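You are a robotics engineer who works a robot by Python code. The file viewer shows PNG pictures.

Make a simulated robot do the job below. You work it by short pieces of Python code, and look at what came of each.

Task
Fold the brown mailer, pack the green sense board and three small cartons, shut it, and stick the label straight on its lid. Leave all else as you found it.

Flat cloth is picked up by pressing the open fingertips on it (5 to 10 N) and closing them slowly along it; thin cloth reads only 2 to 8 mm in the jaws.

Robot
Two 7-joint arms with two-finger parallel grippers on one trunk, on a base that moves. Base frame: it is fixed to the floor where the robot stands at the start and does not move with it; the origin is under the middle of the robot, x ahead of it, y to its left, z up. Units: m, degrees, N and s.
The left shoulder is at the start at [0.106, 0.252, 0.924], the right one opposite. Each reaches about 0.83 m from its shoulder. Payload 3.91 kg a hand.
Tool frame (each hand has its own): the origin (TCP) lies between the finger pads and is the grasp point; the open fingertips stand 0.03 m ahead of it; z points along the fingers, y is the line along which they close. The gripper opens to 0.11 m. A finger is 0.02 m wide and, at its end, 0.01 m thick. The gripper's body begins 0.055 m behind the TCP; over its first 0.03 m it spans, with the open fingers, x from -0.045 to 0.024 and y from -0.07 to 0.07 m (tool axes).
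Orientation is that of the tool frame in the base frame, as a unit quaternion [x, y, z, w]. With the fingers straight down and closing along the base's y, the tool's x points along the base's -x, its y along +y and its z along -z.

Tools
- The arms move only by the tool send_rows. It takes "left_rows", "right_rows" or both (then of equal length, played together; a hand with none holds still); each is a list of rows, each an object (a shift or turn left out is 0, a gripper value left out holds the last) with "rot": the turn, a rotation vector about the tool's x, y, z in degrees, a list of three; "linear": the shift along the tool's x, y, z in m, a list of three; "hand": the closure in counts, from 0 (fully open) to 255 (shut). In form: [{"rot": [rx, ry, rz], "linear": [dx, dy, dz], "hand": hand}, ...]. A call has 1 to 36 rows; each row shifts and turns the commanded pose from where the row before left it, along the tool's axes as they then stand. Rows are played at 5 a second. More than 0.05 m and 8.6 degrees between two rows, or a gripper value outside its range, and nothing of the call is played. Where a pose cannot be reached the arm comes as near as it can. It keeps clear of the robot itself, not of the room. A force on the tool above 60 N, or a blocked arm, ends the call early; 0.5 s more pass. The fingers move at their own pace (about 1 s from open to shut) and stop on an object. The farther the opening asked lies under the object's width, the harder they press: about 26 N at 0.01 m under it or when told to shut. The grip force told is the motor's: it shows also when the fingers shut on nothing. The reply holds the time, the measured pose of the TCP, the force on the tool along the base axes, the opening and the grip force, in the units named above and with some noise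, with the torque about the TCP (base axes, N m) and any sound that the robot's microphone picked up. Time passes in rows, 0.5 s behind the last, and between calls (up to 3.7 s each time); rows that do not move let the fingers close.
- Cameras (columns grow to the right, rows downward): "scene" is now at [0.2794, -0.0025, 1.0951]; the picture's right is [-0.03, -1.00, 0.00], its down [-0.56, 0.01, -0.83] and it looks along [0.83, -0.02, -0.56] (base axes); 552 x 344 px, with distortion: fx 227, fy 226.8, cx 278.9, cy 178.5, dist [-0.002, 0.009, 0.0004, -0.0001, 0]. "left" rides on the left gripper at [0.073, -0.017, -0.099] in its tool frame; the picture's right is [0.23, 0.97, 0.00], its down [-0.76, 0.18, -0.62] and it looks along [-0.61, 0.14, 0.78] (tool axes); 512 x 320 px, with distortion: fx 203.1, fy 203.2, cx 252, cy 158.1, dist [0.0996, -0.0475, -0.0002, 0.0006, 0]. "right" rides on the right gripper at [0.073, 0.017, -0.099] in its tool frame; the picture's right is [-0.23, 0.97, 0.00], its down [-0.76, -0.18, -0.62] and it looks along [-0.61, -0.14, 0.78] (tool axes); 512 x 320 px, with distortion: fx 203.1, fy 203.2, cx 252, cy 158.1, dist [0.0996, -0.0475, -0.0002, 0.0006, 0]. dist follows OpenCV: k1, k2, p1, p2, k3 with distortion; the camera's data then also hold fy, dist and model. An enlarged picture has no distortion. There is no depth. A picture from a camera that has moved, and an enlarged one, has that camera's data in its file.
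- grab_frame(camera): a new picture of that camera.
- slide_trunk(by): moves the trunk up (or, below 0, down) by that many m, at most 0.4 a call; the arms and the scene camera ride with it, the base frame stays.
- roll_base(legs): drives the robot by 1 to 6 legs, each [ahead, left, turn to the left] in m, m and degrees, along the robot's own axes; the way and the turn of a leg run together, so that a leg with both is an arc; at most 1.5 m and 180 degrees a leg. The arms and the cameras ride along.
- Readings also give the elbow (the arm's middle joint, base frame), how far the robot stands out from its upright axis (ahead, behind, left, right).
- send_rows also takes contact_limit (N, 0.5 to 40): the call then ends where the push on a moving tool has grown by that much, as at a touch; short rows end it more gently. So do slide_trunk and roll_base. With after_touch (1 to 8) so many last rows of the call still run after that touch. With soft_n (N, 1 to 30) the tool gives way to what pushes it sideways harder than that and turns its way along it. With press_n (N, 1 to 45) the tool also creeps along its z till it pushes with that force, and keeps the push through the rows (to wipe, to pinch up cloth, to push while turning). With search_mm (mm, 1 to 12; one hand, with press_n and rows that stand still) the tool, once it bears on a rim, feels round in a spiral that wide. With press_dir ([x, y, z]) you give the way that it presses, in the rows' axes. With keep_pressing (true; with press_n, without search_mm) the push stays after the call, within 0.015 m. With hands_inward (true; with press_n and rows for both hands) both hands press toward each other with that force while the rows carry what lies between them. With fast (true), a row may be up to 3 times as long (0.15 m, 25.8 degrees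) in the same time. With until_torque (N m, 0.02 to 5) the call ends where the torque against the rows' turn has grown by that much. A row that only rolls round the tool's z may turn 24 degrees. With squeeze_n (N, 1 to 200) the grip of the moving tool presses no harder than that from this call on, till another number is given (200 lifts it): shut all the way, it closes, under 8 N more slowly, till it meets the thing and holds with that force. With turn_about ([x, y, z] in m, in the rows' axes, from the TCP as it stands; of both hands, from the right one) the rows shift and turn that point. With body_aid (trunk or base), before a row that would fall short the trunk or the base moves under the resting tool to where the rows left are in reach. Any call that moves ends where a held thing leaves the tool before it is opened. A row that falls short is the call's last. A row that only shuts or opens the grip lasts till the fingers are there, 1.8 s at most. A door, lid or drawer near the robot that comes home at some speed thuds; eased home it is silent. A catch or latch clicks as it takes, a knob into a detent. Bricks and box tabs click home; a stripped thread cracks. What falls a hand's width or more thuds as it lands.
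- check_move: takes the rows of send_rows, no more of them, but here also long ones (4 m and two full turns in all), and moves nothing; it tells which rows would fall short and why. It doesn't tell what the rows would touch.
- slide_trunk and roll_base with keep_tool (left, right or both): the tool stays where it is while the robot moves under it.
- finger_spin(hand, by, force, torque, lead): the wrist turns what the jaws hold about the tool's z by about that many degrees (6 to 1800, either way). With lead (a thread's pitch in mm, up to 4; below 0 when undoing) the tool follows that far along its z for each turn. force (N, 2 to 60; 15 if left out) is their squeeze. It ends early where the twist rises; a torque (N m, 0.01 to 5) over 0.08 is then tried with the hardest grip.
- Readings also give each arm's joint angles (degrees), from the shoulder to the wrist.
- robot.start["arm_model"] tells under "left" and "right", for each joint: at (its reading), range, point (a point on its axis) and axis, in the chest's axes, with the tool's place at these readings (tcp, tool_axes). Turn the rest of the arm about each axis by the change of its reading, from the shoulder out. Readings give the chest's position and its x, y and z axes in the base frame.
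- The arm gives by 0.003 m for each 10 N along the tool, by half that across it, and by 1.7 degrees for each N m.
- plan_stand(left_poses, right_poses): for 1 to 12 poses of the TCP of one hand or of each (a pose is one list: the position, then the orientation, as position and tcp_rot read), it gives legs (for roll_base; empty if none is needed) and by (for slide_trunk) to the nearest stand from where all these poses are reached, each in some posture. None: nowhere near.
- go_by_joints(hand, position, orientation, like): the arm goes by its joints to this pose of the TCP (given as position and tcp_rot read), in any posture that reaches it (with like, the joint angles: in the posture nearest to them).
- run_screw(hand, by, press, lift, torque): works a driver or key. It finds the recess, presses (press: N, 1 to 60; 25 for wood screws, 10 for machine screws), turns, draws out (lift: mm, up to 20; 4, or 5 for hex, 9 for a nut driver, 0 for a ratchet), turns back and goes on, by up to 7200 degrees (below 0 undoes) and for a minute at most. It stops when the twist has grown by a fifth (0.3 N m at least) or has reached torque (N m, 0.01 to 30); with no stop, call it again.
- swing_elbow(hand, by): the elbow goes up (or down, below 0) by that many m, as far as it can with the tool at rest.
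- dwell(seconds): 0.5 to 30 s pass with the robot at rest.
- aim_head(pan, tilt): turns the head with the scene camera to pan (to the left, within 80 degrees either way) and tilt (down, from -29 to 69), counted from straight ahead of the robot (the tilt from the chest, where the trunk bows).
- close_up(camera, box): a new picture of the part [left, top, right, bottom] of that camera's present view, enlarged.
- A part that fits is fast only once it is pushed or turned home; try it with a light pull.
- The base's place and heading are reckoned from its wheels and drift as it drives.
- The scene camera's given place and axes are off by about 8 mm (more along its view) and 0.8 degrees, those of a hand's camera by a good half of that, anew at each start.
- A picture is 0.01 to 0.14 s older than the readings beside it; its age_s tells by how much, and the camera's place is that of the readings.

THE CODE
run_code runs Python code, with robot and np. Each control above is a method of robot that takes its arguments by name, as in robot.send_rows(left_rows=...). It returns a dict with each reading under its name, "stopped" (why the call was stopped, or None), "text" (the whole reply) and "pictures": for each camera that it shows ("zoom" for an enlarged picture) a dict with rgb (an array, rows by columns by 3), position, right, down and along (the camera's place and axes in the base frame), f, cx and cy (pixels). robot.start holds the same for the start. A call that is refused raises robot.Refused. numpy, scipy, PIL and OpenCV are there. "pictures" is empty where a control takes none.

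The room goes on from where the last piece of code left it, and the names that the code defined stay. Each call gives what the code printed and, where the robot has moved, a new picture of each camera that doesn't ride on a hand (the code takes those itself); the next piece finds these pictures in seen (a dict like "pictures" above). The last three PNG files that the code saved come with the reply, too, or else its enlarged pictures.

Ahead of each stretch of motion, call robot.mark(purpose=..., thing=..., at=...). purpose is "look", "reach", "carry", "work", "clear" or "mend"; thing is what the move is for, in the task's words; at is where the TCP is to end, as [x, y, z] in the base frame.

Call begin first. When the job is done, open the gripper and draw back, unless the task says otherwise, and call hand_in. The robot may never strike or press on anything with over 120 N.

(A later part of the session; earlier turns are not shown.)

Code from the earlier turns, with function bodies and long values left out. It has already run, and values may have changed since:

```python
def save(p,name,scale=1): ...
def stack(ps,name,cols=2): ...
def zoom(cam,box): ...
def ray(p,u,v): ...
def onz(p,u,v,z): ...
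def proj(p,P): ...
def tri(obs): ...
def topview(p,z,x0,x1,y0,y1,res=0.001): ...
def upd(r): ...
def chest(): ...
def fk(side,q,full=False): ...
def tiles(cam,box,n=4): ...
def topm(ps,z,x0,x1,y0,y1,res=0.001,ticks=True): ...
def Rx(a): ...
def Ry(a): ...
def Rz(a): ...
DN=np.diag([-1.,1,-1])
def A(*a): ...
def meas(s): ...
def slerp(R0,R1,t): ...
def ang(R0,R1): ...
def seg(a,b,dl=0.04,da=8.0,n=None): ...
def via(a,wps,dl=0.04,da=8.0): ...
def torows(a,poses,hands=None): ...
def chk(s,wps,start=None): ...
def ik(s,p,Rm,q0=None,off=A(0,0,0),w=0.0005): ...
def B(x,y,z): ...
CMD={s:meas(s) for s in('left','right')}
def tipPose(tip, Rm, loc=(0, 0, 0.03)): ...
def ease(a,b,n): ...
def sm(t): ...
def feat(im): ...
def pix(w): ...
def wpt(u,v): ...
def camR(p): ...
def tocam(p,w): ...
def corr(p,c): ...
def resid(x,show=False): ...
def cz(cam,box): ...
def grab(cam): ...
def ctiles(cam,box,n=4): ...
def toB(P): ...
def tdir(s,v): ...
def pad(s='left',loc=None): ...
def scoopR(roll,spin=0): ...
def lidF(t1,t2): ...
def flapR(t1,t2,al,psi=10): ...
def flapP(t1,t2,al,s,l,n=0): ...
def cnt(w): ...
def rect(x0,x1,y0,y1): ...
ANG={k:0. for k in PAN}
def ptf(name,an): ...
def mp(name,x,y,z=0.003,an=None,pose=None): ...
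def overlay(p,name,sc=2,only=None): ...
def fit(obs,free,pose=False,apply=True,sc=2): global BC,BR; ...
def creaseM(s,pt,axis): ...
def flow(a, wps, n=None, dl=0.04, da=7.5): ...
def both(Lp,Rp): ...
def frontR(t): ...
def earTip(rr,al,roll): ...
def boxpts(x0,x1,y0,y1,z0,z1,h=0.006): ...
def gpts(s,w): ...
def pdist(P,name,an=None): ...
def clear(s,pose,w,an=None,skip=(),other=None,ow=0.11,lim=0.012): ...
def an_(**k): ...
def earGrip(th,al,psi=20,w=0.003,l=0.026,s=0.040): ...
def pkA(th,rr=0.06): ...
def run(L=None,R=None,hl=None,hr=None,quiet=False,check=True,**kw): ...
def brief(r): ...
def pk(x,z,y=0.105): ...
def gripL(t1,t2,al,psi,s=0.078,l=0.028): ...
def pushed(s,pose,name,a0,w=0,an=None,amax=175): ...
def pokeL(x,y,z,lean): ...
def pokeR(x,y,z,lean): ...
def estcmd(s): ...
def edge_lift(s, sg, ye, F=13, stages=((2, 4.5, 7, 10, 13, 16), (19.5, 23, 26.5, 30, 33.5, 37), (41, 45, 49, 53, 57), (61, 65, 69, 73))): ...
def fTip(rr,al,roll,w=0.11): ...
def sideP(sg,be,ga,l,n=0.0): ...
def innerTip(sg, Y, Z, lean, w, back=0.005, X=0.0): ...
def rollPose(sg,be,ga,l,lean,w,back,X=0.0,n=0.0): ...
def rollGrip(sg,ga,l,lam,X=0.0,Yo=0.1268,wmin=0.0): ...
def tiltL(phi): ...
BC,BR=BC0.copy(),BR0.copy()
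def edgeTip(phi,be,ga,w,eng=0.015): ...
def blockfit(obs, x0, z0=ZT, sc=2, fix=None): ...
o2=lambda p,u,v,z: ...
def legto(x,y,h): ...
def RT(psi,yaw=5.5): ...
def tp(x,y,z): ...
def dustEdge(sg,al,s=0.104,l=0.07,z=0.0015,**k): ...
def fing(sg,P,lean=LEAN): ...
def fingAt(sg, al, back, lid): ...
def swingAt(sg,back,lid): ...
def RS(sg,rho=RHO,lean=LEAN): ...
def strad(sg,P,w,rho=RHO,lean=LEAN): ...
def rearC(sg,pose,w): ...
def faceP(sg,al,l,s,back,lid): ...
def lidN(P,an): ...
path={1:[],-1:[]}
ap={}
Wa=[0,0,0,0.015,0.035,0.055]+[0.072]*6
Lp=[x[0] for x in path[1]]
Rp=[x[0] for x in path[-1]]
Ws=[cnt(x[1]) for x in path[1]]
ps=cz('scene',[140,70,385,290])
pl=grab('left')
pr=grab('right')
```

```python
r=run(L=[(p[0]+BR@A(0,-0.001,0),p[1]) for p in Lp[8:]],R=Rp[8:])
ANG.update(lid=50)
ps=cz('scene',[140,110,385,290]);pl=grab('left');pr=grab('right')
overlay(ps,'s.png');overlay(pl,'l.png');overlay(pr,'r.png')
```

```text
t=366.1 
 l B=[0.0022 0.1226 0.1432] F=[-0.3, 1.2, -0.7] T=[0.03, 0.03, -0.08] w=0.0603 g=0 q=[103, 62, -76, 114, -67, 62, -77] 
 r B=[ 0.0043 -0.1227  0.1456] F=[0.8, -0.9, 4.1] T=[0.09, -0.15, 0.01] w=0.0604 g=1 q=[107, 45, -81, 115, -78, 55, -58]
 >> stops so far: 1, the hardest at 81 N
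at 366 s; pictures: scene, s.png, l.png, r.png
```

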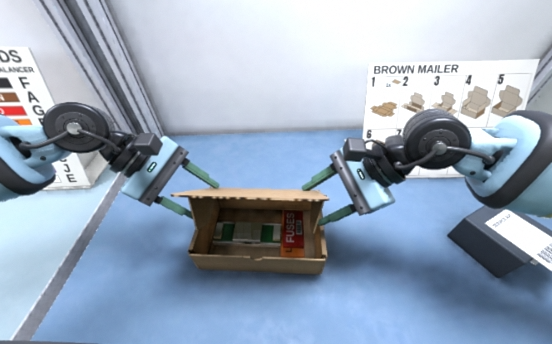

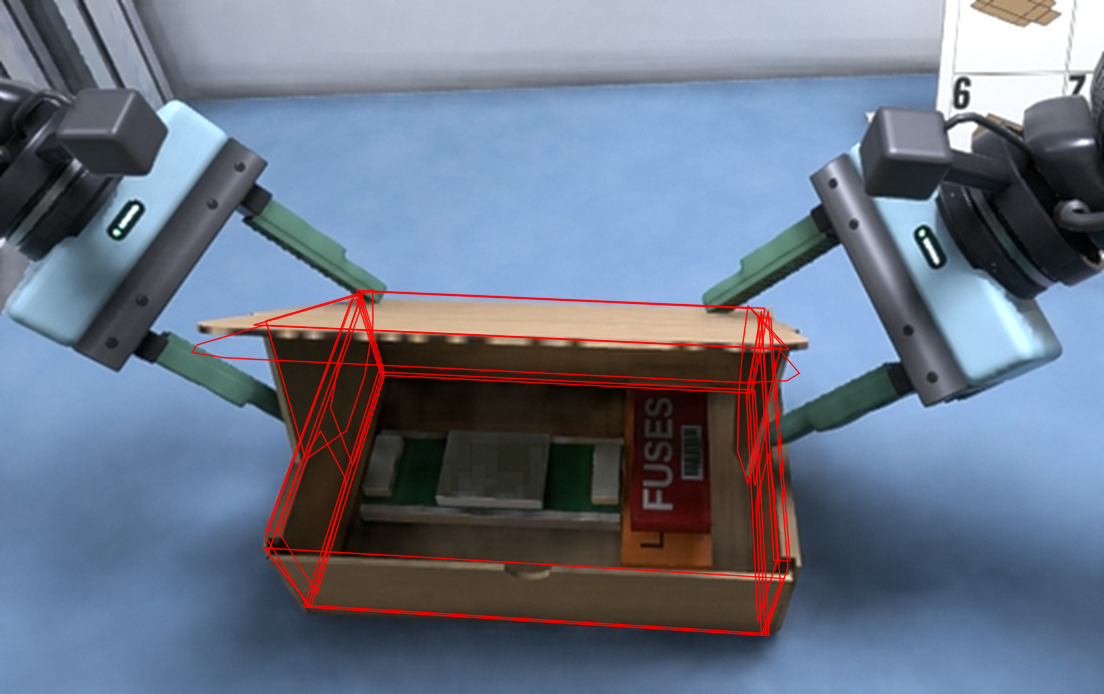

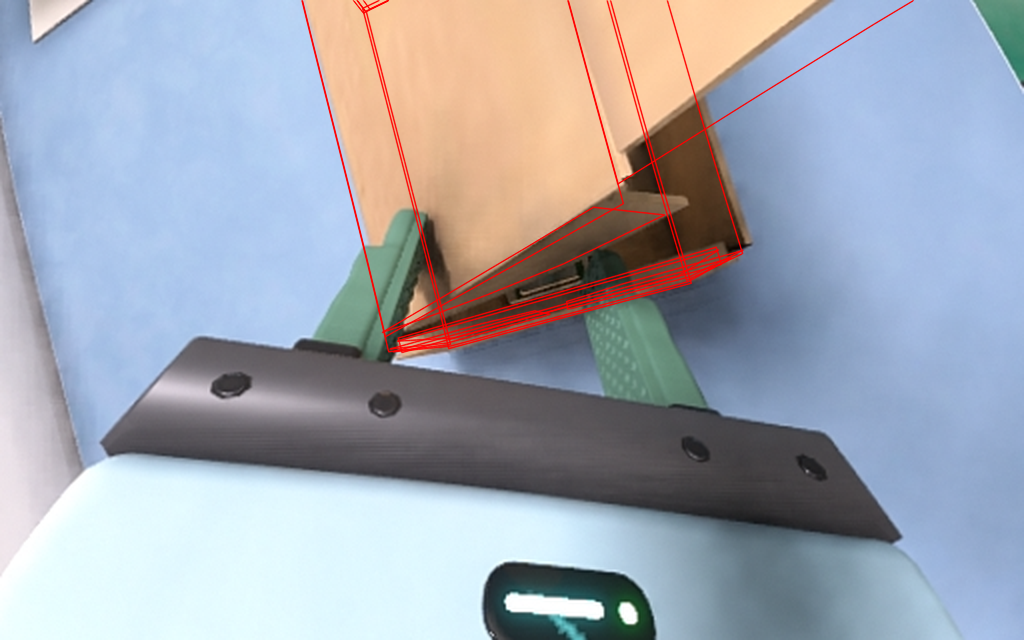

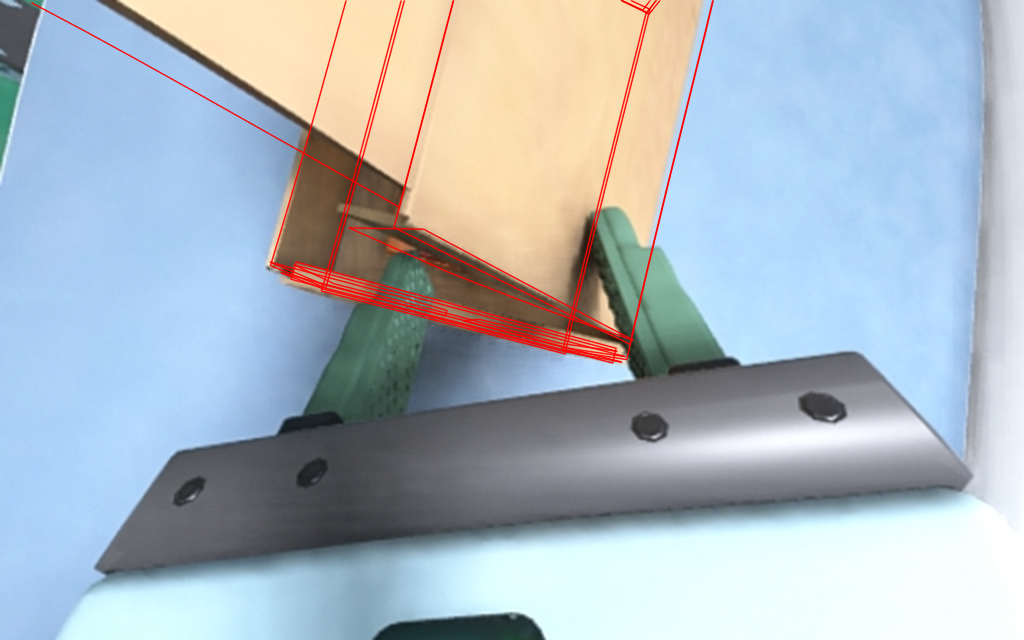

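```python
zl=cz('left',[180,40,400,190]);zr=cz('right',[120,50,340,195]);zs=cz('scene',[165,170,345,282])
save(zl,'zl.png',2);save(zr,'zr.png',2);save(zs,'zs.png',2)
r=upd(robot.dwell(seconds=0.5)) if False else None
```

```text
at 366 s; pictures: zl.png, zr.png, zs.png
```

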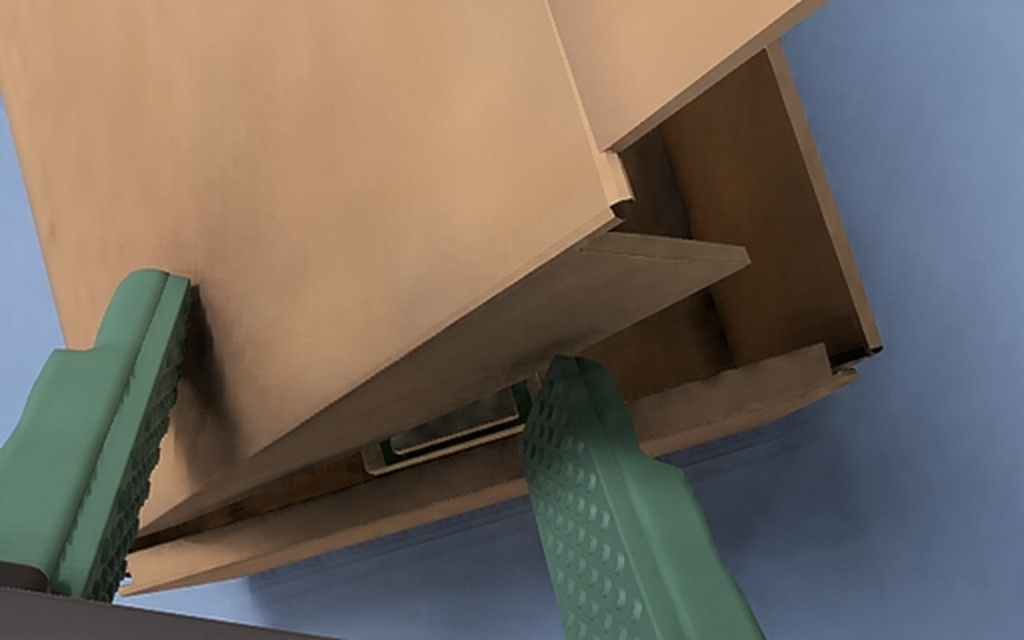

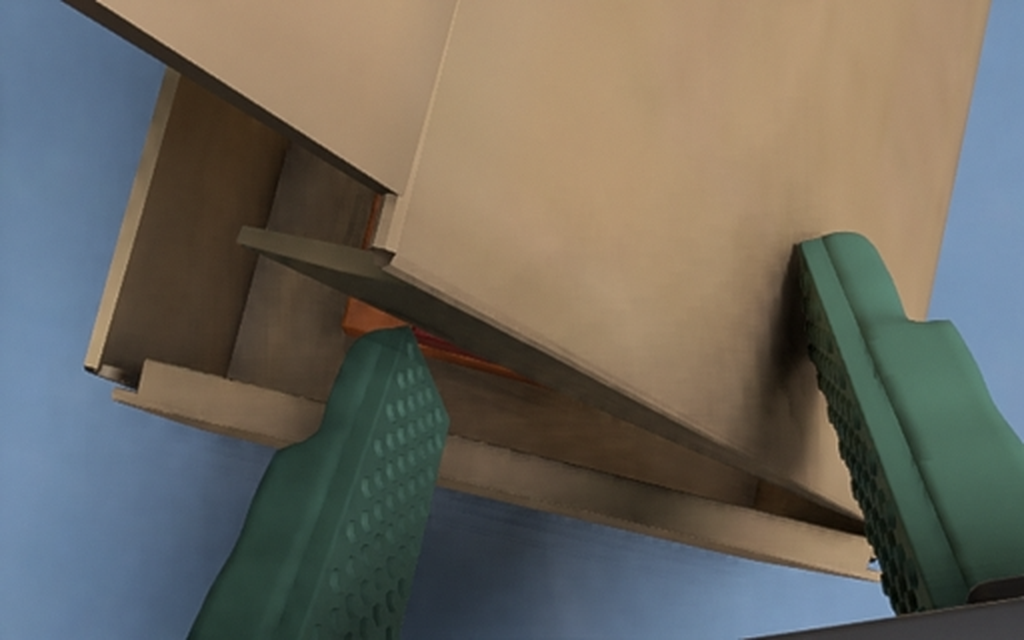

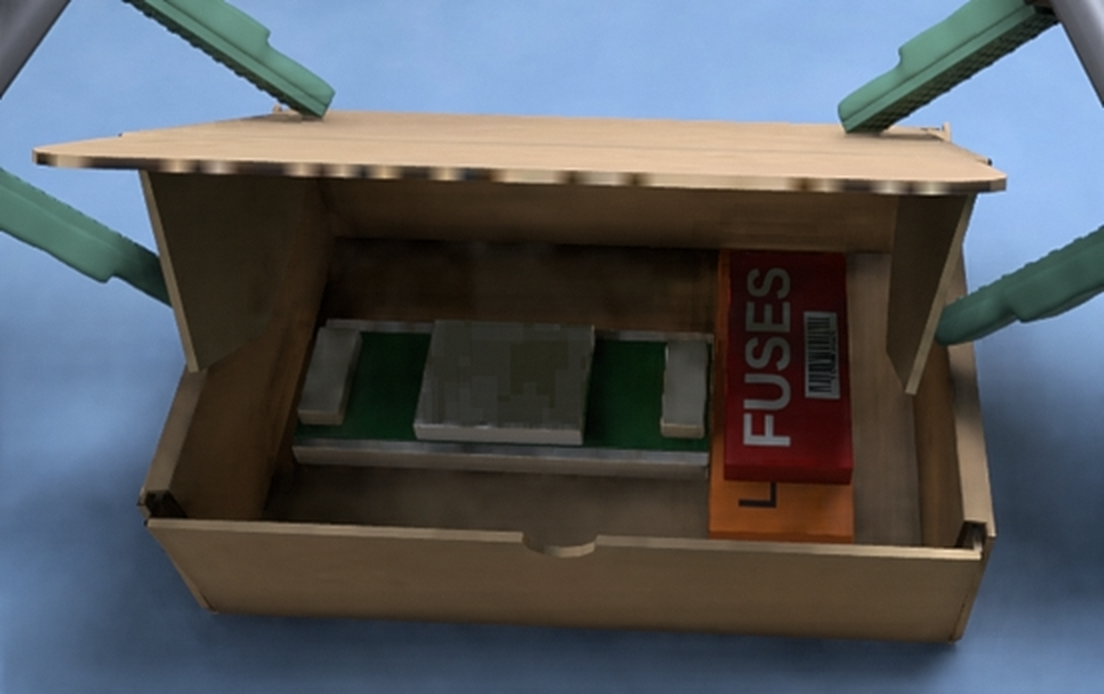

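```python
ANG.update(back=91,lid=44,dustL=99,dustR=101,tuck=0)
obs=[(zl,(621,207),'lid',0.3115,0.1147,0.0015),(zl,(750,264),'dustL',0.28,0.184,0.0),(zl,(882,349),'front',-0.158,0.1225,0.0),(zl,(825,343),'topL',-0.075,0.214,0.0),(zl,(856,373),'outL',-0.0787,0.205,0.0),
 (zr,(382,250),'lid',0.3115,-0.1147,0.0015),(zr,(237,242),'dustR',0.28,-0.184,0.0),(zr,(84,366),'front',-0.158,-0.1225,0.0),(zr,(146,359),'topR',-0.075,-0.214,0.0),(zr,(113,392),'outR',-0.0787,-0.205,0.0),
 (zs,(190,372),'dustL',0.28,0.184,0.0),(zs,(916,394),'dustR',0.28,-0.184,0.0),(zs,(122,134),'lid',0.3115,0.1147,0.0),(zs,(990,160),'lid',0.3115,-0.1147,0.0),(zs,(120,157),'tuck',0.388,0.089,0.0),(zs,(930,182),'tuck',0.388,-0.089,0.0),(zs,(277,112),'back',0.16,0.1225,0.0),(zs,(944,130),'back',0.16,-0.1225,0.0)]
fit(obs,['back','lid','tuck','dustL','dustR','front'],pose=True)
overlay(zs,'zs.png');overlay(zr,'zr.png');overlay(zl,'zl.png')
for sg,s in((1,'left'),(-1,'right')): print(np.round(lidN(rearC(sg,meas(s),0.0603),ANG),4))
```

```text
{'back': np.float64(92.1), 'lid': np.float64(42.5), 'tuck': np.float64(-0.1), 'dustL': np.float64(96.9), 'dustR': np.float64(102.2), 'front': np.float64(86.8)} [0.7294 0.3052 0.5797] res mm [0.4 0.6 0.6 3.5 0.2 2.7 1.6 1.7 0.3 3.  0.6 1.9 1.1 1.1 8.8 1.5 2.9 2.3]
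[ 0.0755  0.0867 -0.0009]
[ 0.0778 -0.0846 -0.0025]
at 366 s; pictures: zs.png, zr.png, zl.png
```

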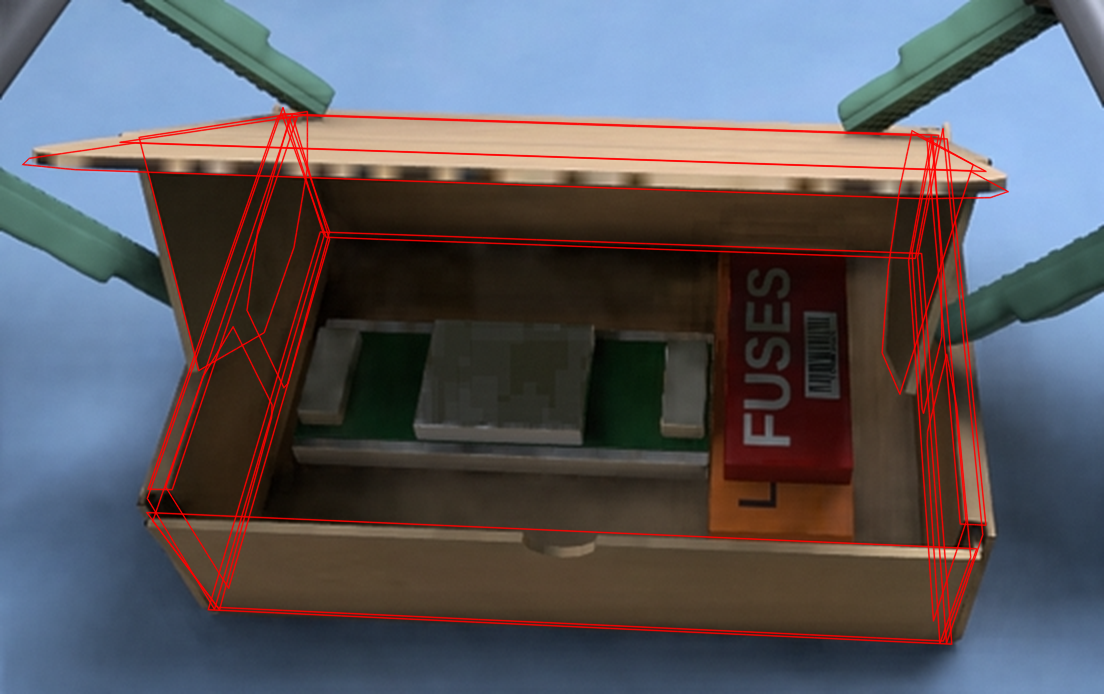

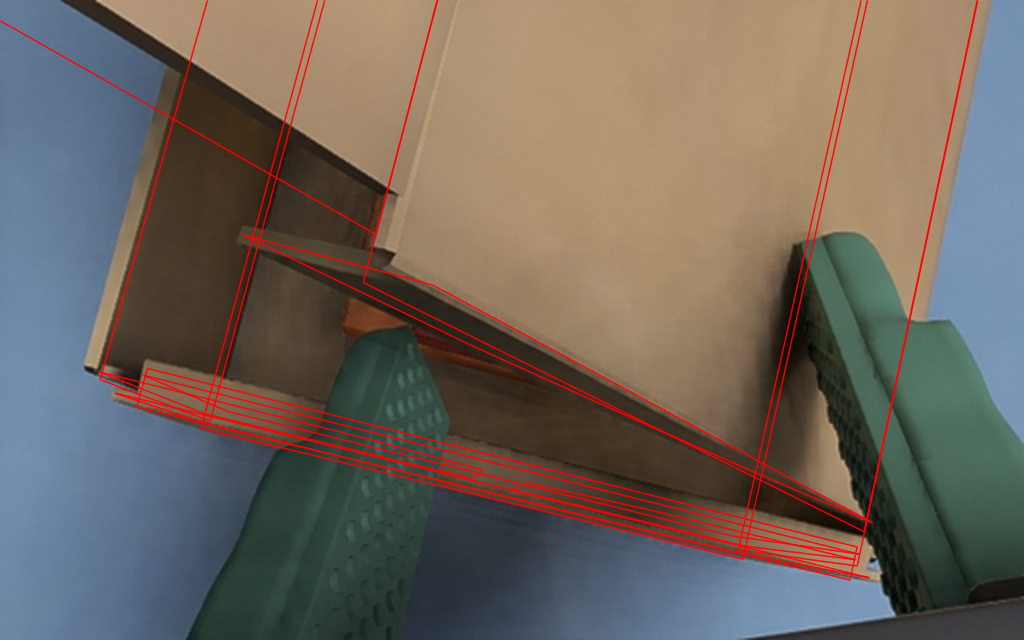

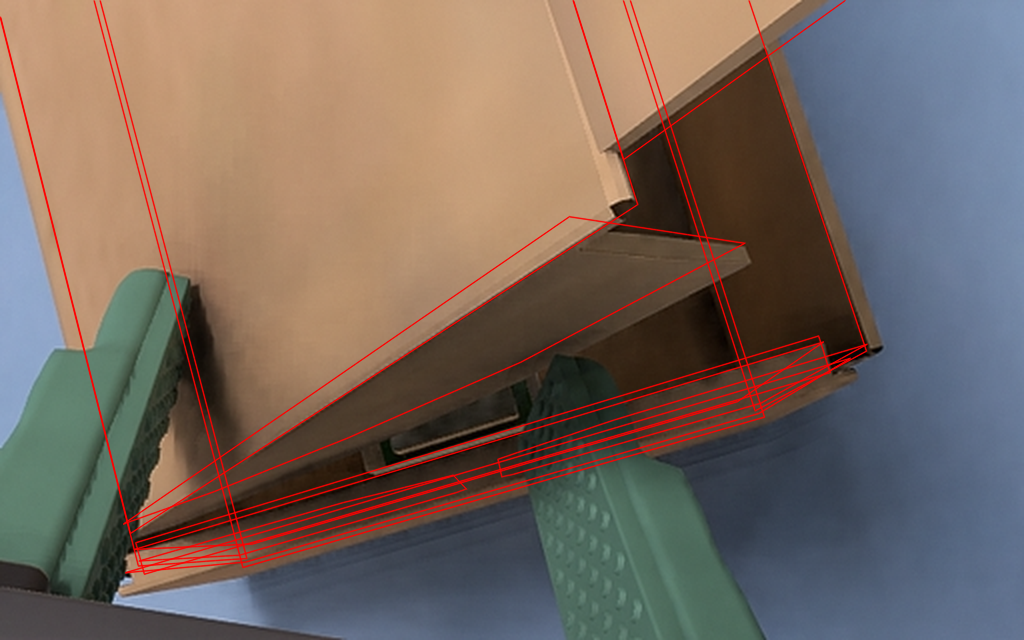

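```python
RN=BR@DN
def supp(Rm,pts,v): return max(pts,key=lambda p:(Rm@np.array(p))@v)
TIPC=[(a*0.009,b*0.009,0.029) for a in(1,-1) for b in(1,-1)]
def lidPress(Rm,s,Y,an,gap=0.0):
    Rl,_=ptf('lid',an);nin=BR@Rl[:,2];P=mp('lid',0.16+s,Y,-gap-0.0007,an)
    return tipPose(P,Rm,supp(Rm,TIPC,nin))
def RJ(phi,ka):
    f,k=np.radians([phi,ka]);n=A(np.cos(f),0,-np.sin(f));d=A(-np.sin(f),0,-np.cos(f))
    z=np.cos(k)*d+np.sin(k)*A(0,1,0);x=-n
    return BR@np.column_stack([x,np.cross(z,x),z]),n,d
def tuckPose(an,phi,ka,de,Y,gap=0.0):
    # de>0: finger's side on the edge, its tip de beyond; de<0: tip corner on the outer face, -de from the edge
    Rm,n,d=RJ(phi,ka);c=supp(Rm,[(-0.01,b*0.009,0.029) for b in(1,-1)],BR@d)
    P=mp('tuck',0.388+min(de,0),Y,0.0,an)+BR@(d*max(de,0)-n*gap)
    return tipPose(P,Rm,c)
bk,ld=ANG['back'],ANG['lid']
JT=[(0,62,50,.014),(12,58,50,.014),(24,54,50,.013),(36,50,50,.013),(48,46,50,.012),(60,42,50,.010),(70,36,50,.006),(80,28,50,.001),(90,20,49,-.008),(99,12,48,-.017)]
J=[(tuckPose(an_(tuck=t,dustL=92,dustR=92),f,k,de,-0.072),an_(tuck=t,dustL=92,dustR=92)) for t,f,k,de in JT]
JD=[(ld+6,103,6,47,-.023),(ld+12,105,1,46,-.030),(ld+18,105,-3,45,-.036),(ld+23,104,-5,45,-.040),(ld+28,102,-6,45,-.043)]
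for l_,t,f,k,de in JD:
    an=an_(lid=l_,tuck=t,dustL=92,dustR=92);J.append((tuckPose(an,f,k,de,-0.072),an))
RL=RS(1,58,30)
q=None;ql=None
for p,an in J:
    lp=lidPress(RL,0.10,0.05,an)
    q,e,_,el=ik('right',*p,q0=q);ql,e2,_,_=ik('left',*lp,q0=ql)
    print(toB(p[0]).round(3),q.round(0),round(e,4),'tip',toB(mp('tuck',0.388,0,0,an))[[0,2]].round(3),clear('right',p,0,an,skip=('tuck',),other=lp,ow=0),clear('left',lp,0,an,skip=('lid',),other=p,ow=0),ql.round(0))
```

```text
[-0.077 -0.088  0.26 ] [ 96.  36. -60. 107. -39.  72. -82.] 0.0 tip [-0.082  0.245] {'tab': 0.229} {'tab': 0.146, 'b:tuck': 0.012} [115.  48. -80. 111. -75.  71. -59.]
[-0.088 -0.088  0.248] [ 95.  37. -60. 111. -42.  70. -84.] 0.0 tip [-0.093  0.233] {'tab': 0.22} {'tab': 0.146} [115.  48. -80. 111. -75.  71. -59.]
[-0.096 -0.088  0.235] [ 94.  38. -61. 114. -46.  69. -85.] 0.0 tip [-0.1    0.219] {'tab': 0.209} {'tab': 0.146} [115.  48. -80. 111. -75.  71. -59.]
[-0.102 -0.088  0.22 ] [ 93.  39. -62. 116. -49.  67. -87.] 0.0 tip [-0.105  0.204] {'tab': 0.195} {'tab': 0.146} [115.  48. -80. 111. -75.  71. -59.]
[-0.103 -0.088  0.205] [ 92.  40. -62. 118. -53.  66. -90.] 0.0 tip [-0.106  0.188] {'tab': 0.179} {'tab': 0.146} [115.  48. -80. 111. -75.  71. -59.]
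[-0.101 -0.088  0.19 ] [ 91.  41. -63. 119. -56.  65. -92.] 0.0 tip [-0.104  0.172] {'tab': 0.164, 'b:lid': 0.009, 'b:tuck': 0.01} {'tab': 0.146} [115.  48. -80. 111. -75.  71. -59.]
[-0.097 -0.088  0.181] [ 91.  41. -64. 120. -61.  64. -95.] 0.0 tip [-0.1    0.159] {'tab': 0.153, 'b:lid': 0.006, 'b:tuck': 0.008, 'b:dustR': 0.012} {'tab': 0.146} [115.  48. -80. 111. -75.  71. -59.]
[-0.091 -0.088  0.174] [ 92.  42. -64. 122. -67.  63. -97.] 0.0 tip [-0.094  0.148] {'tab': 0.146, 'b:lid': 0.007, 'b:tuck': 0.011, 'b:dustR': 0.012} {'tab': 0.146} [115.  48. -80. 111. -75.  71. -59.]
[-0.08  -0.088  0.171] [ 93.  42. -65. 122. -72.  62. -99.] 0.0 tip [-0.085  0.137] {'tab': 0.142, 'b:lid': 0.011} {'tab': 0.146} [115.  48. -80. 111. -75.  71. -59.]
[-0.071 -0.088  0.171] [  95.   42.  -66.  124.  -78.   62. -101.] 0.0 tip [-0.076  0.129] {'tab': 0.142} {'tab': 0.146} [115.  48. -80. 111. -75.  71. -59.]
[-0.073 -0.087  0.158] [  94.   43.  -67.  127.  -85.   60. -100.] 0.0 tip [-0.076  0.11 ] {'tab': 0.13} {'tab': 0.138} [114.  48. -80. 113. -76.  70. -58.]
[-0.076 -0.087  0.149] [  94.   43.  -68.  129.  -91.   59. -100.] 0.0 tip [-0.076  0.093] {'tab': 0.12} {'tab': 0.137} [114.  48. -81. 116. -77.  69. -54.]
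[-0.08  -0.086  0.139] [ 93.  43. -70. 132. -98.  59. -98.] 0.0 tip [-0.076  0.077] {'tab': 0.11} {'tab': 0.128} [113.  48. -81. 118. -78.  68. -53.]
[-0.083 -0.086  0.13 ] [  92.   44.  -71.  133. -101.   58.  -98.] 0.0 tip [-0.076  0.064] {'tab': 0.101} {'tab': 0.121} [113.  49. -82. 119. -79.  68. -53.]
[-0.085 -0.086  0.12 ] [  91.   44.  -72.  134. -104.   57.  -98.] 0.0 tip [-0.077  0.051] {'tab': 0.091} {'tab': 0.112} [112.  49. -82. 120. -80.  67. -53.]
at 366 s; pictures: none, as the robot has not moved
```

```python
an0=an_(dustL=92,dustR=92)
c=meas('left');CMD['left']=c
tl=lidPress(RL,0.10,0.05,an0)
Lp=flow(c,[(c[0]+BR@A(0.006,0.018,0.014),c[1]),(B(0.028,0.135,0.20),RS(1,58,36)),lidPress(RL,0.10,0.062,an0,0.014),tl],n=10)
WL=[0.06,0.06,0.06,0.045,0.025,0.005,0,0,0,0]
for p,w in zip(Lp,WL): print(toB(p[0]).round(3),clear('left',p,w,an0,ow=0.06,lim=0.02))
c=meas('right');c2=(CMD['right'][0]+BR@A(0,-0.008,0),CMD['right'][1])
j0=tuckPose(an0,*JT[0][1:],-0.072,gap=0.010)
Rp=flow(c2,[(c[0]+BR@A(0.006,-0.024,0.016),c[1]),(B(0.01,-0.16,0.215),slerp(c[1],j0[1],0.35)),(B(-0.045,-0.125,0.272),slerp(c[1],j0[1],0.8)),j0],n=12)
WR=[0.06,0.06,0.06,0.045,0.025,0.005,0,0,0,0,0,0]
for p,w in zip(Rp,WR): print(toB(p[0]).round(3),clear('right',p,w,an0,other=tl,ow=0,lim=0.02))
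print(chk('left',Lp)['text'],chk('right',[c2]+Rp)['text'])
```

```text
[0.008 0.137 0.149] {'tab': 0.107, 'f:lid': 0.006, 'f:dustL': 0.008}
[0.012 0.142 0.158] {'tab': 0.116}
[0.018 0.141 0.176] {'tab': 0.134}
[0.025 0.138 0.195] {'tab': 0.155, 'f:lid': 0.009, 'f:dustL': 0.01}
[0.028 0.133 0.2  ] {'tab': 0.164, 'f:lid': 0.012}
[0.03  0.117 0.197] {'tab': 0.164}
[0.03  0.096 0.193] {'tab': 0.16}
[0.03  0.08  0.189] {'tab': 0.156}
[0.027 0.072 0.184] {'tab': 0.151, 'f:lid': 0.008}
[0.02  0.067 0.178] {'tab': 0.146, 'f:lid': 0.0, 'b:tuck': 0.012}
[ 0.008 -0.142  0.156] {'tab': 0.114}
[ 0.01  -0.149  0.17 ] {'tab': 0.128}
[ 0.01  -0.154  0.185] {'tab': 0.144}
[ 0.01  -0.158  0.2  ] {'tab': 0.163}
[ 0.01  -0.16   0.214] {'tab': 0.181}
[ 0.006 -0.158  0.229] {'tab': 0.2}
[-0.004 -0.152  0.245] {'tab': 0.218}
[-0.019 -0.143  0.26 ] {'tab': 0.234}
[-0.034 -0.133  0.27 ] {'tab': 0.245}
[-0.049 -0.122  0.272] {'tab': 0.248}
[-0.064 -0.107  0.271] {'tab': 0.244, 'f:tuck': 0.003}
[-0.081 -0.088  0.269] {'tab': 0.238, 'f:tuck': 0.01}
every row is in reach every row is in reach
at 366 s; pictures: scene
```

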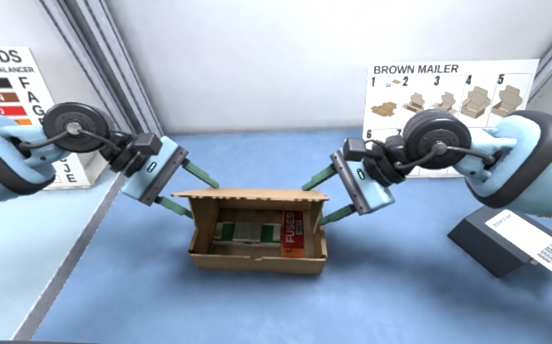

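```python
Rp=flow(c2,[(c[0]+BR@A(0.006,-0.024,0.016),c[1]),(B(0.008,-0.16,0.22),slerp(c[1],j0[1],0.35)),(B(-0.05,-0.125,0.284),slerp(c[1],j0[1],0.8)),j0],n=12)
print([clear('right',p,w,an0,other=tl,ow=0,lim=0.02) for p,w in zip(Rp,WR)][-4:])
robot.mark(purpose='reach',thing='brown mailer',at=tl[0].tolist())
r=run(L=Lp,R=seg(CMD['right'],c2,n=2),hl=[cnt(w) for w in WL])
robot.mark(purpose='reach',thing='brown mailer',at=j0[0].tolist())
r=run(R=Rp,hr=[cnt(w) for w in WR])
ANG.update(dustL=90,dustR=90)
ps=cz('scene',[140,110,385,290]);pl=grab('left');pr=grab('right')
overlay(ps,'s.png');overlay(pl,'l.png');overlay(pr,'r.png')
```

```text
[{'tab': 0.256}, {'tab': 0.26}, {'tab': 0.252, 'f:tuck': 0.011}, {'tab': 0.238, 'f:tuck': 0.01}]
t=368.5 
 l B=[0.021  0.0656 0.1777] F=[1.8, 0.3, 0.2] T=[0.01, -0.06, 0.05] w=0.0000 g=20 q=[113, 48, -79, 111, -76, 72, -58] 
 r B=[ 0.0035 -0.1286  0.1447] F=[0.4, -0.4, 3.2] T=[0.07, -0.12, 0.04] w=0.0603 g=2 q=[107, 46, -81, 115, -78, 56, -59]
 >> stops so far: 1, the hardest at 81 N
t=371.4 
 l B=[0.0212 0.0656 0.1781] F=[0.9, 0.9, 1.2] T=[-0.04, -0.02, -0.02] w=0.0000 g=20 q=[113, 48, -79, 111, -76, 72, -58] 
 r B=[-0.0808 -0.0873  0.2707] F=[-0.2, -0.2, 0.2] T=[-0.02, -0.04, 0.0] w=0.0000 g=21 q=[101, 38, -66, 108, -35, 69, -85]
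 >> stops so far: 1, the hardest at 81 N
at 371 s; pictures: scene, s.png, l.png, r.png
```

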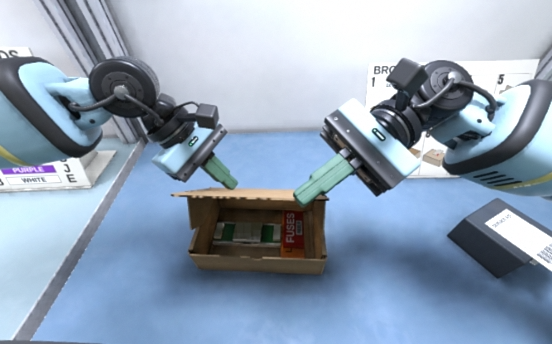

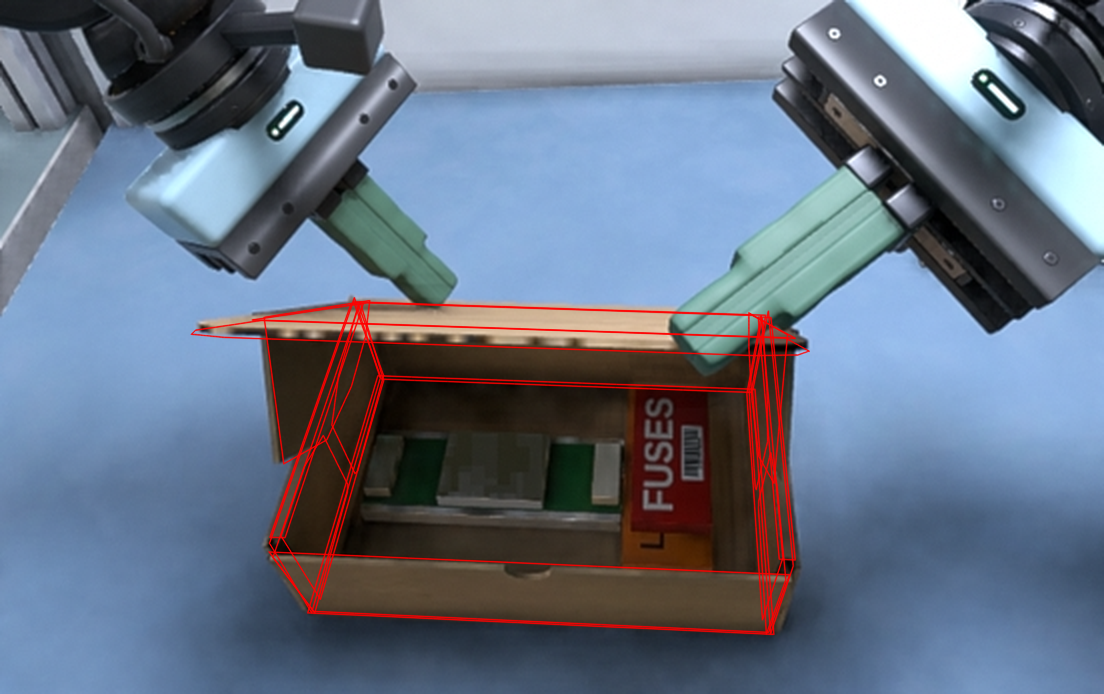

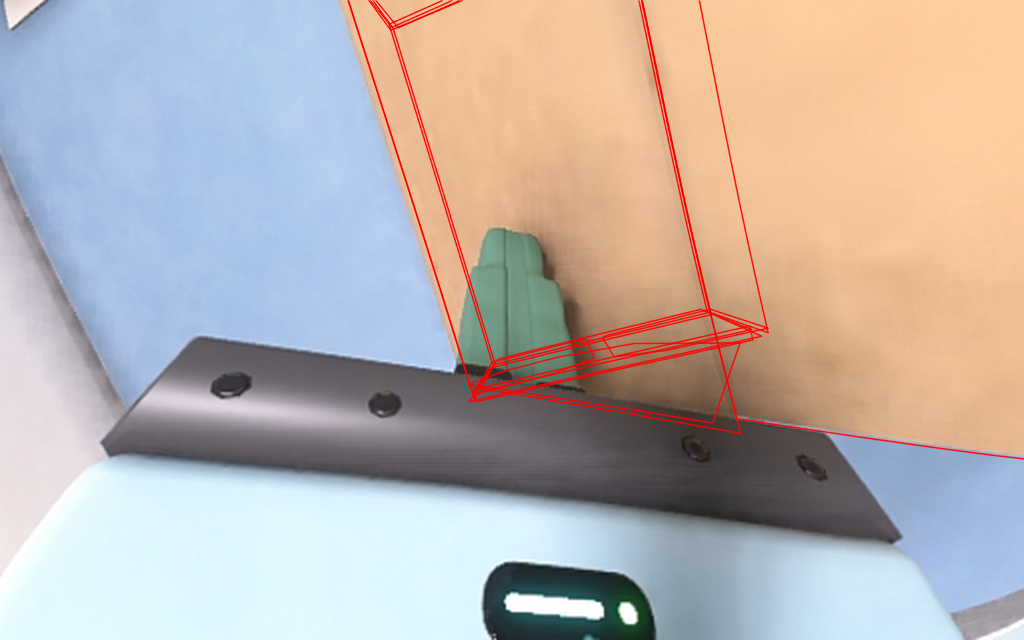

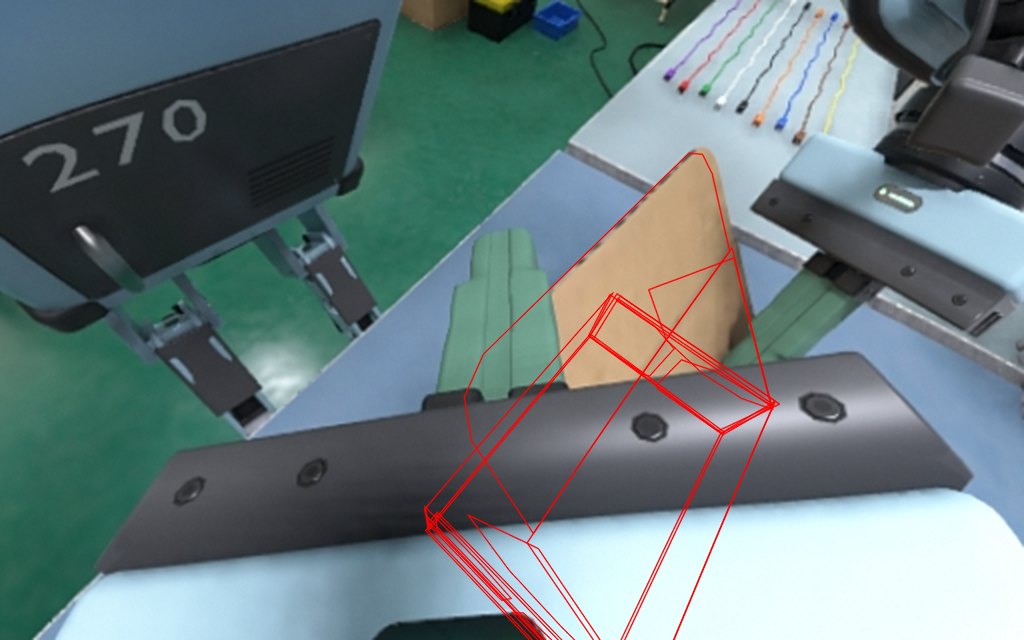

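```python
robot.mark(purpose='work',thing='brown mailer',at=J[9][0][0].tolist())
r=run(R=[x[0] for x in J[:6]])
ANG.update(tuck=60)
ps=cz('scene',[140,110,385,290]);pl=grab('left');pr=grab('right')
overlay(ps,'s.png');overlay(pr,'r.png')
```

```text
t=373.1 
 l B=[0.0207 0.0655 0.1781] F=[0.7, 0.5, -0.2] T=[0.03, -0.01, 0.03] w=0.0000 g=20 q=[113, 48, -79, 111, -76, 72, -58] 
 r B=[-0.102  -0.0878  0.1916] F=[-3.7, -1.3, 3.0] T=[0.0, 0.0, -0.02] w=0.0000 g=20 q=[96, 42, -70, 118, -53, 62, -95]
 >> stops so far: 1, the hardest at 81 N
at 373 s; pictures: scene, s.png, r.png
```

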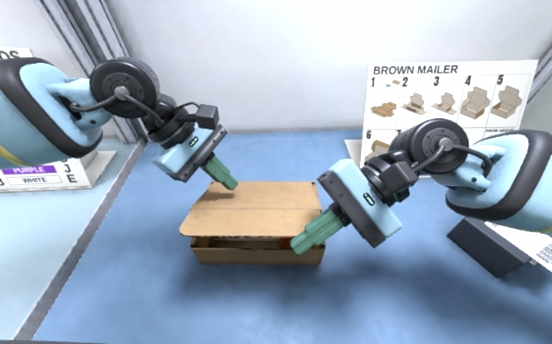

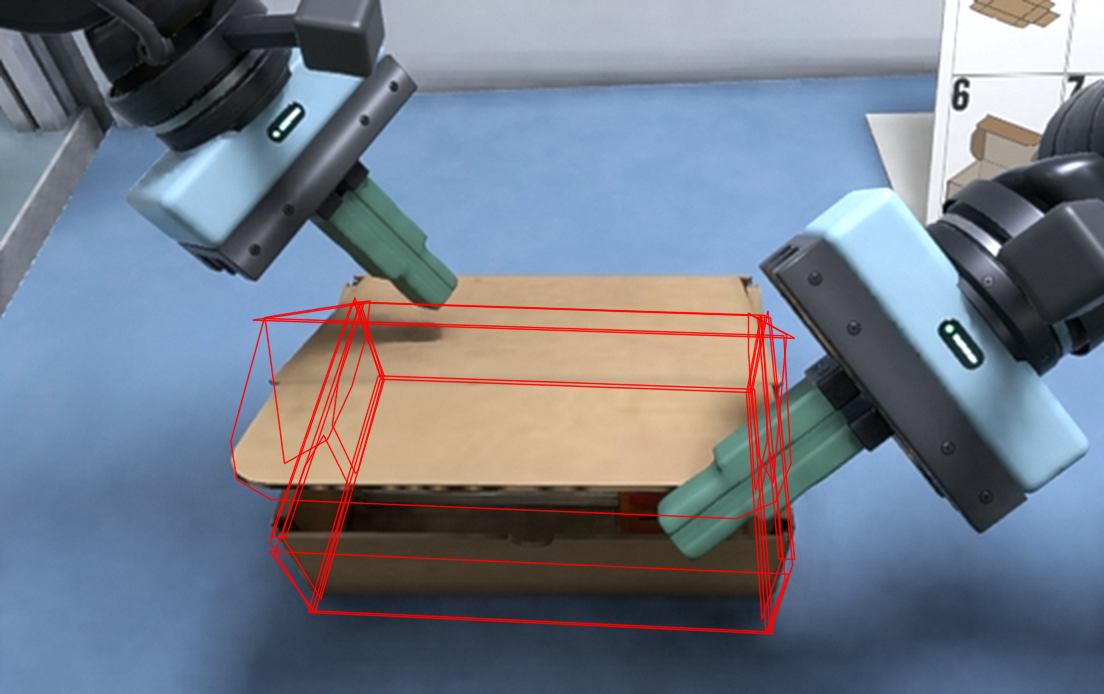

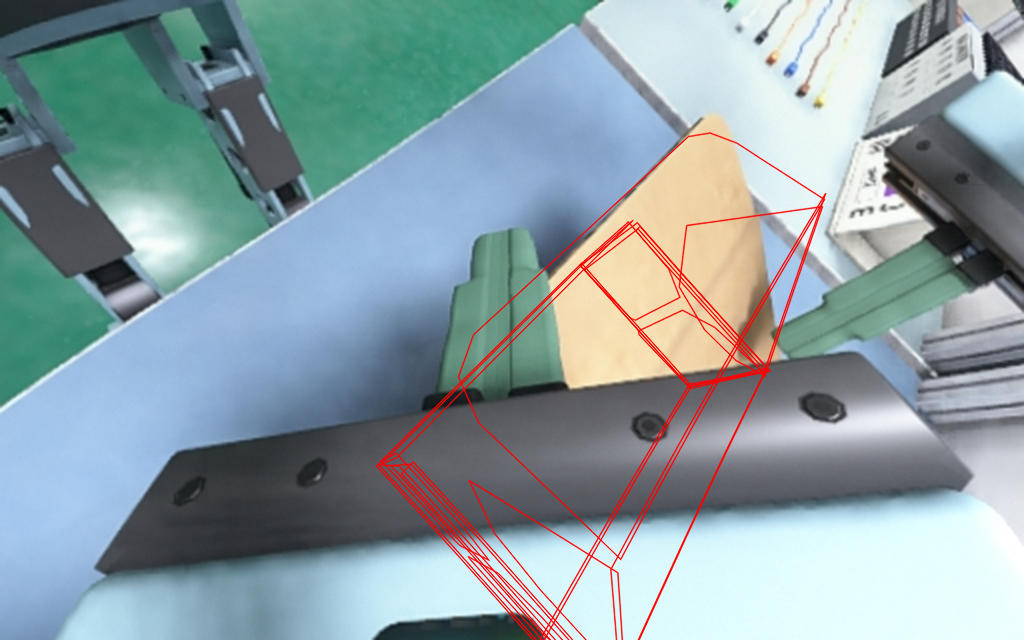

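```python
zs=cz('scene',[168,168,342,276]);save(zs,'zs.png',2)
pl=grab('left');save(pl,'l.png',2)
```

```text
at 373 s; pictures: zs.png, l.png
```

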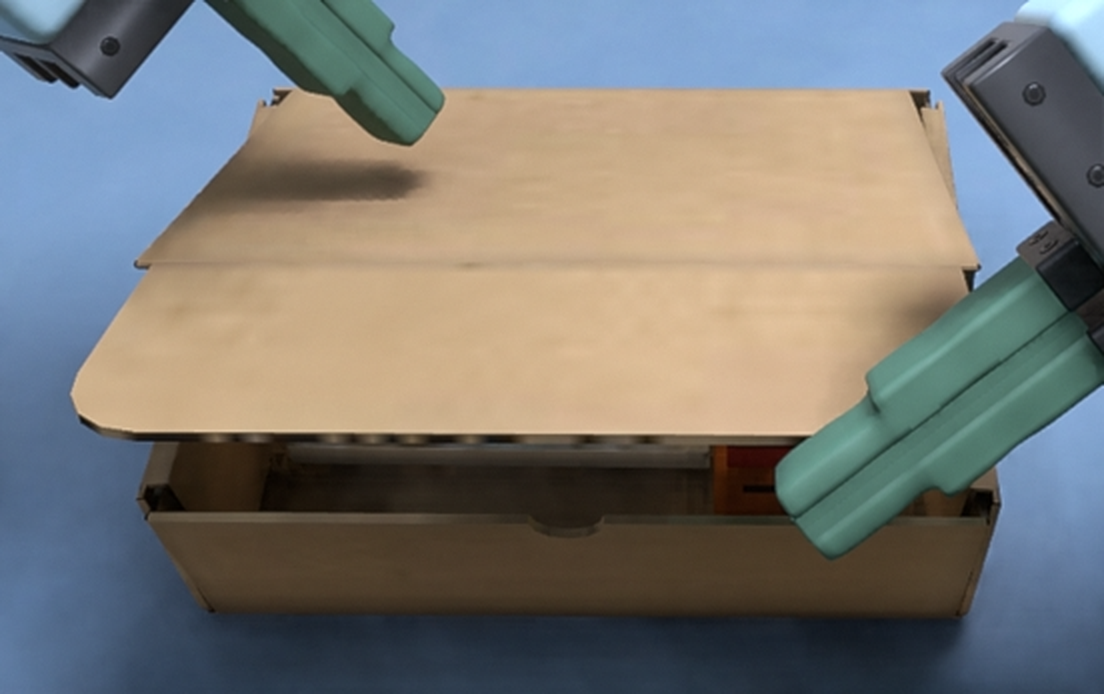

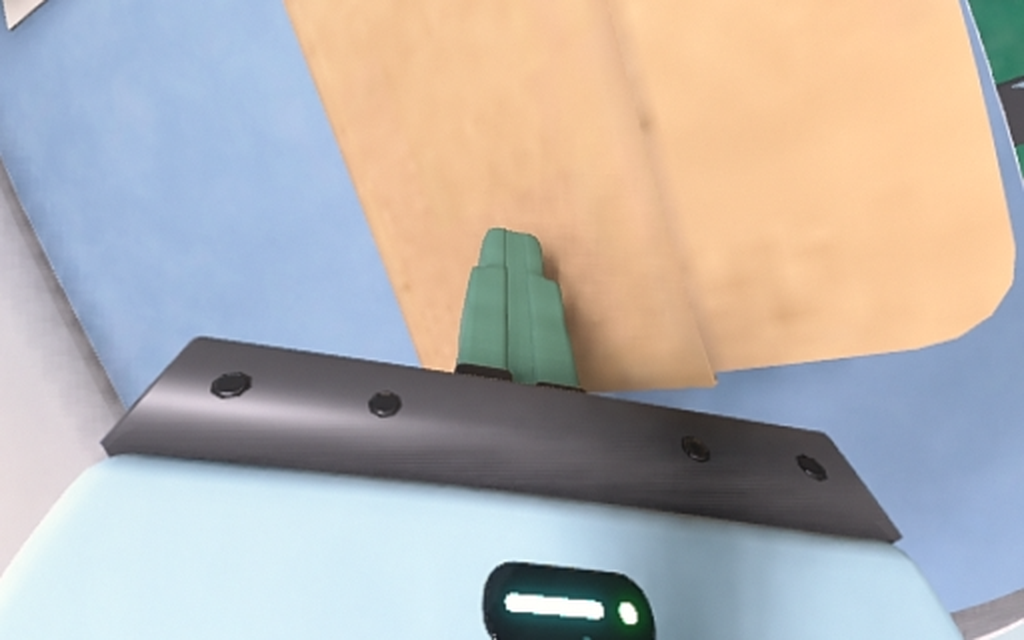

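```python
ANG.update(back=86,lid=66,tuck=5)
obs=[(zs,(135,264),'lid',0.3115,0.1147,0.0),(zs,(980,267),'lid',0.3115,-0.1147,0.0),(zs,(273,91),'back',0.16,0.1225,0.0),(zs,(930,92),'back',0.16,-0.1225,0.0),(zs,(148,514),'front',-0.158,0.1225),(zs,(987,519),'front',-0.158,-0.1225),
 (zs,(136,498),'outL',-0.0787,0.2055,0.0),(zs,(1000,504),'outR',-0.0787,-0.2055,0.0),(zs,(209,611),'base',-0.0805,0.124,0.0),(zs,(964,617),'base',-0.0805,-0.124,0.0),(zs,(258,102),'outL',0.0787,0.2055,0.0),(zs,(944,103),'outR',0.0787,-0.2055,0.0),
 (zs,(135,433),'tuck',0.388,0.089,0.0),(pl,(717,386),'lid',0.3115,0.1147,0.0),(pl,(1015,262),'tuck',0.388,0.089,0.0),(pl,(913,350),'tuck',0.366,0.1105,0.0)]
fit(obs,['back','lid','tuck','front'],pose=True)
RN=BR@DN
overlay(zs,'zs.png');overlay(pl,'l.png')
```

```text
{'back': np.float64(84.5), 'lid': np.float64(68.6), 'tuck': np.float64(4.4), 'front': np.float64(85.5)} [0.7452 0.3078 2.7321] res mm [1.1 1.1 3.1 2.6 0.3 0.3 1.6 1.6 2.5 3.1 0.5 0.5 2.2 1.9 3.  2.9]
at 373 s; pictures: zs.png, l.png
```

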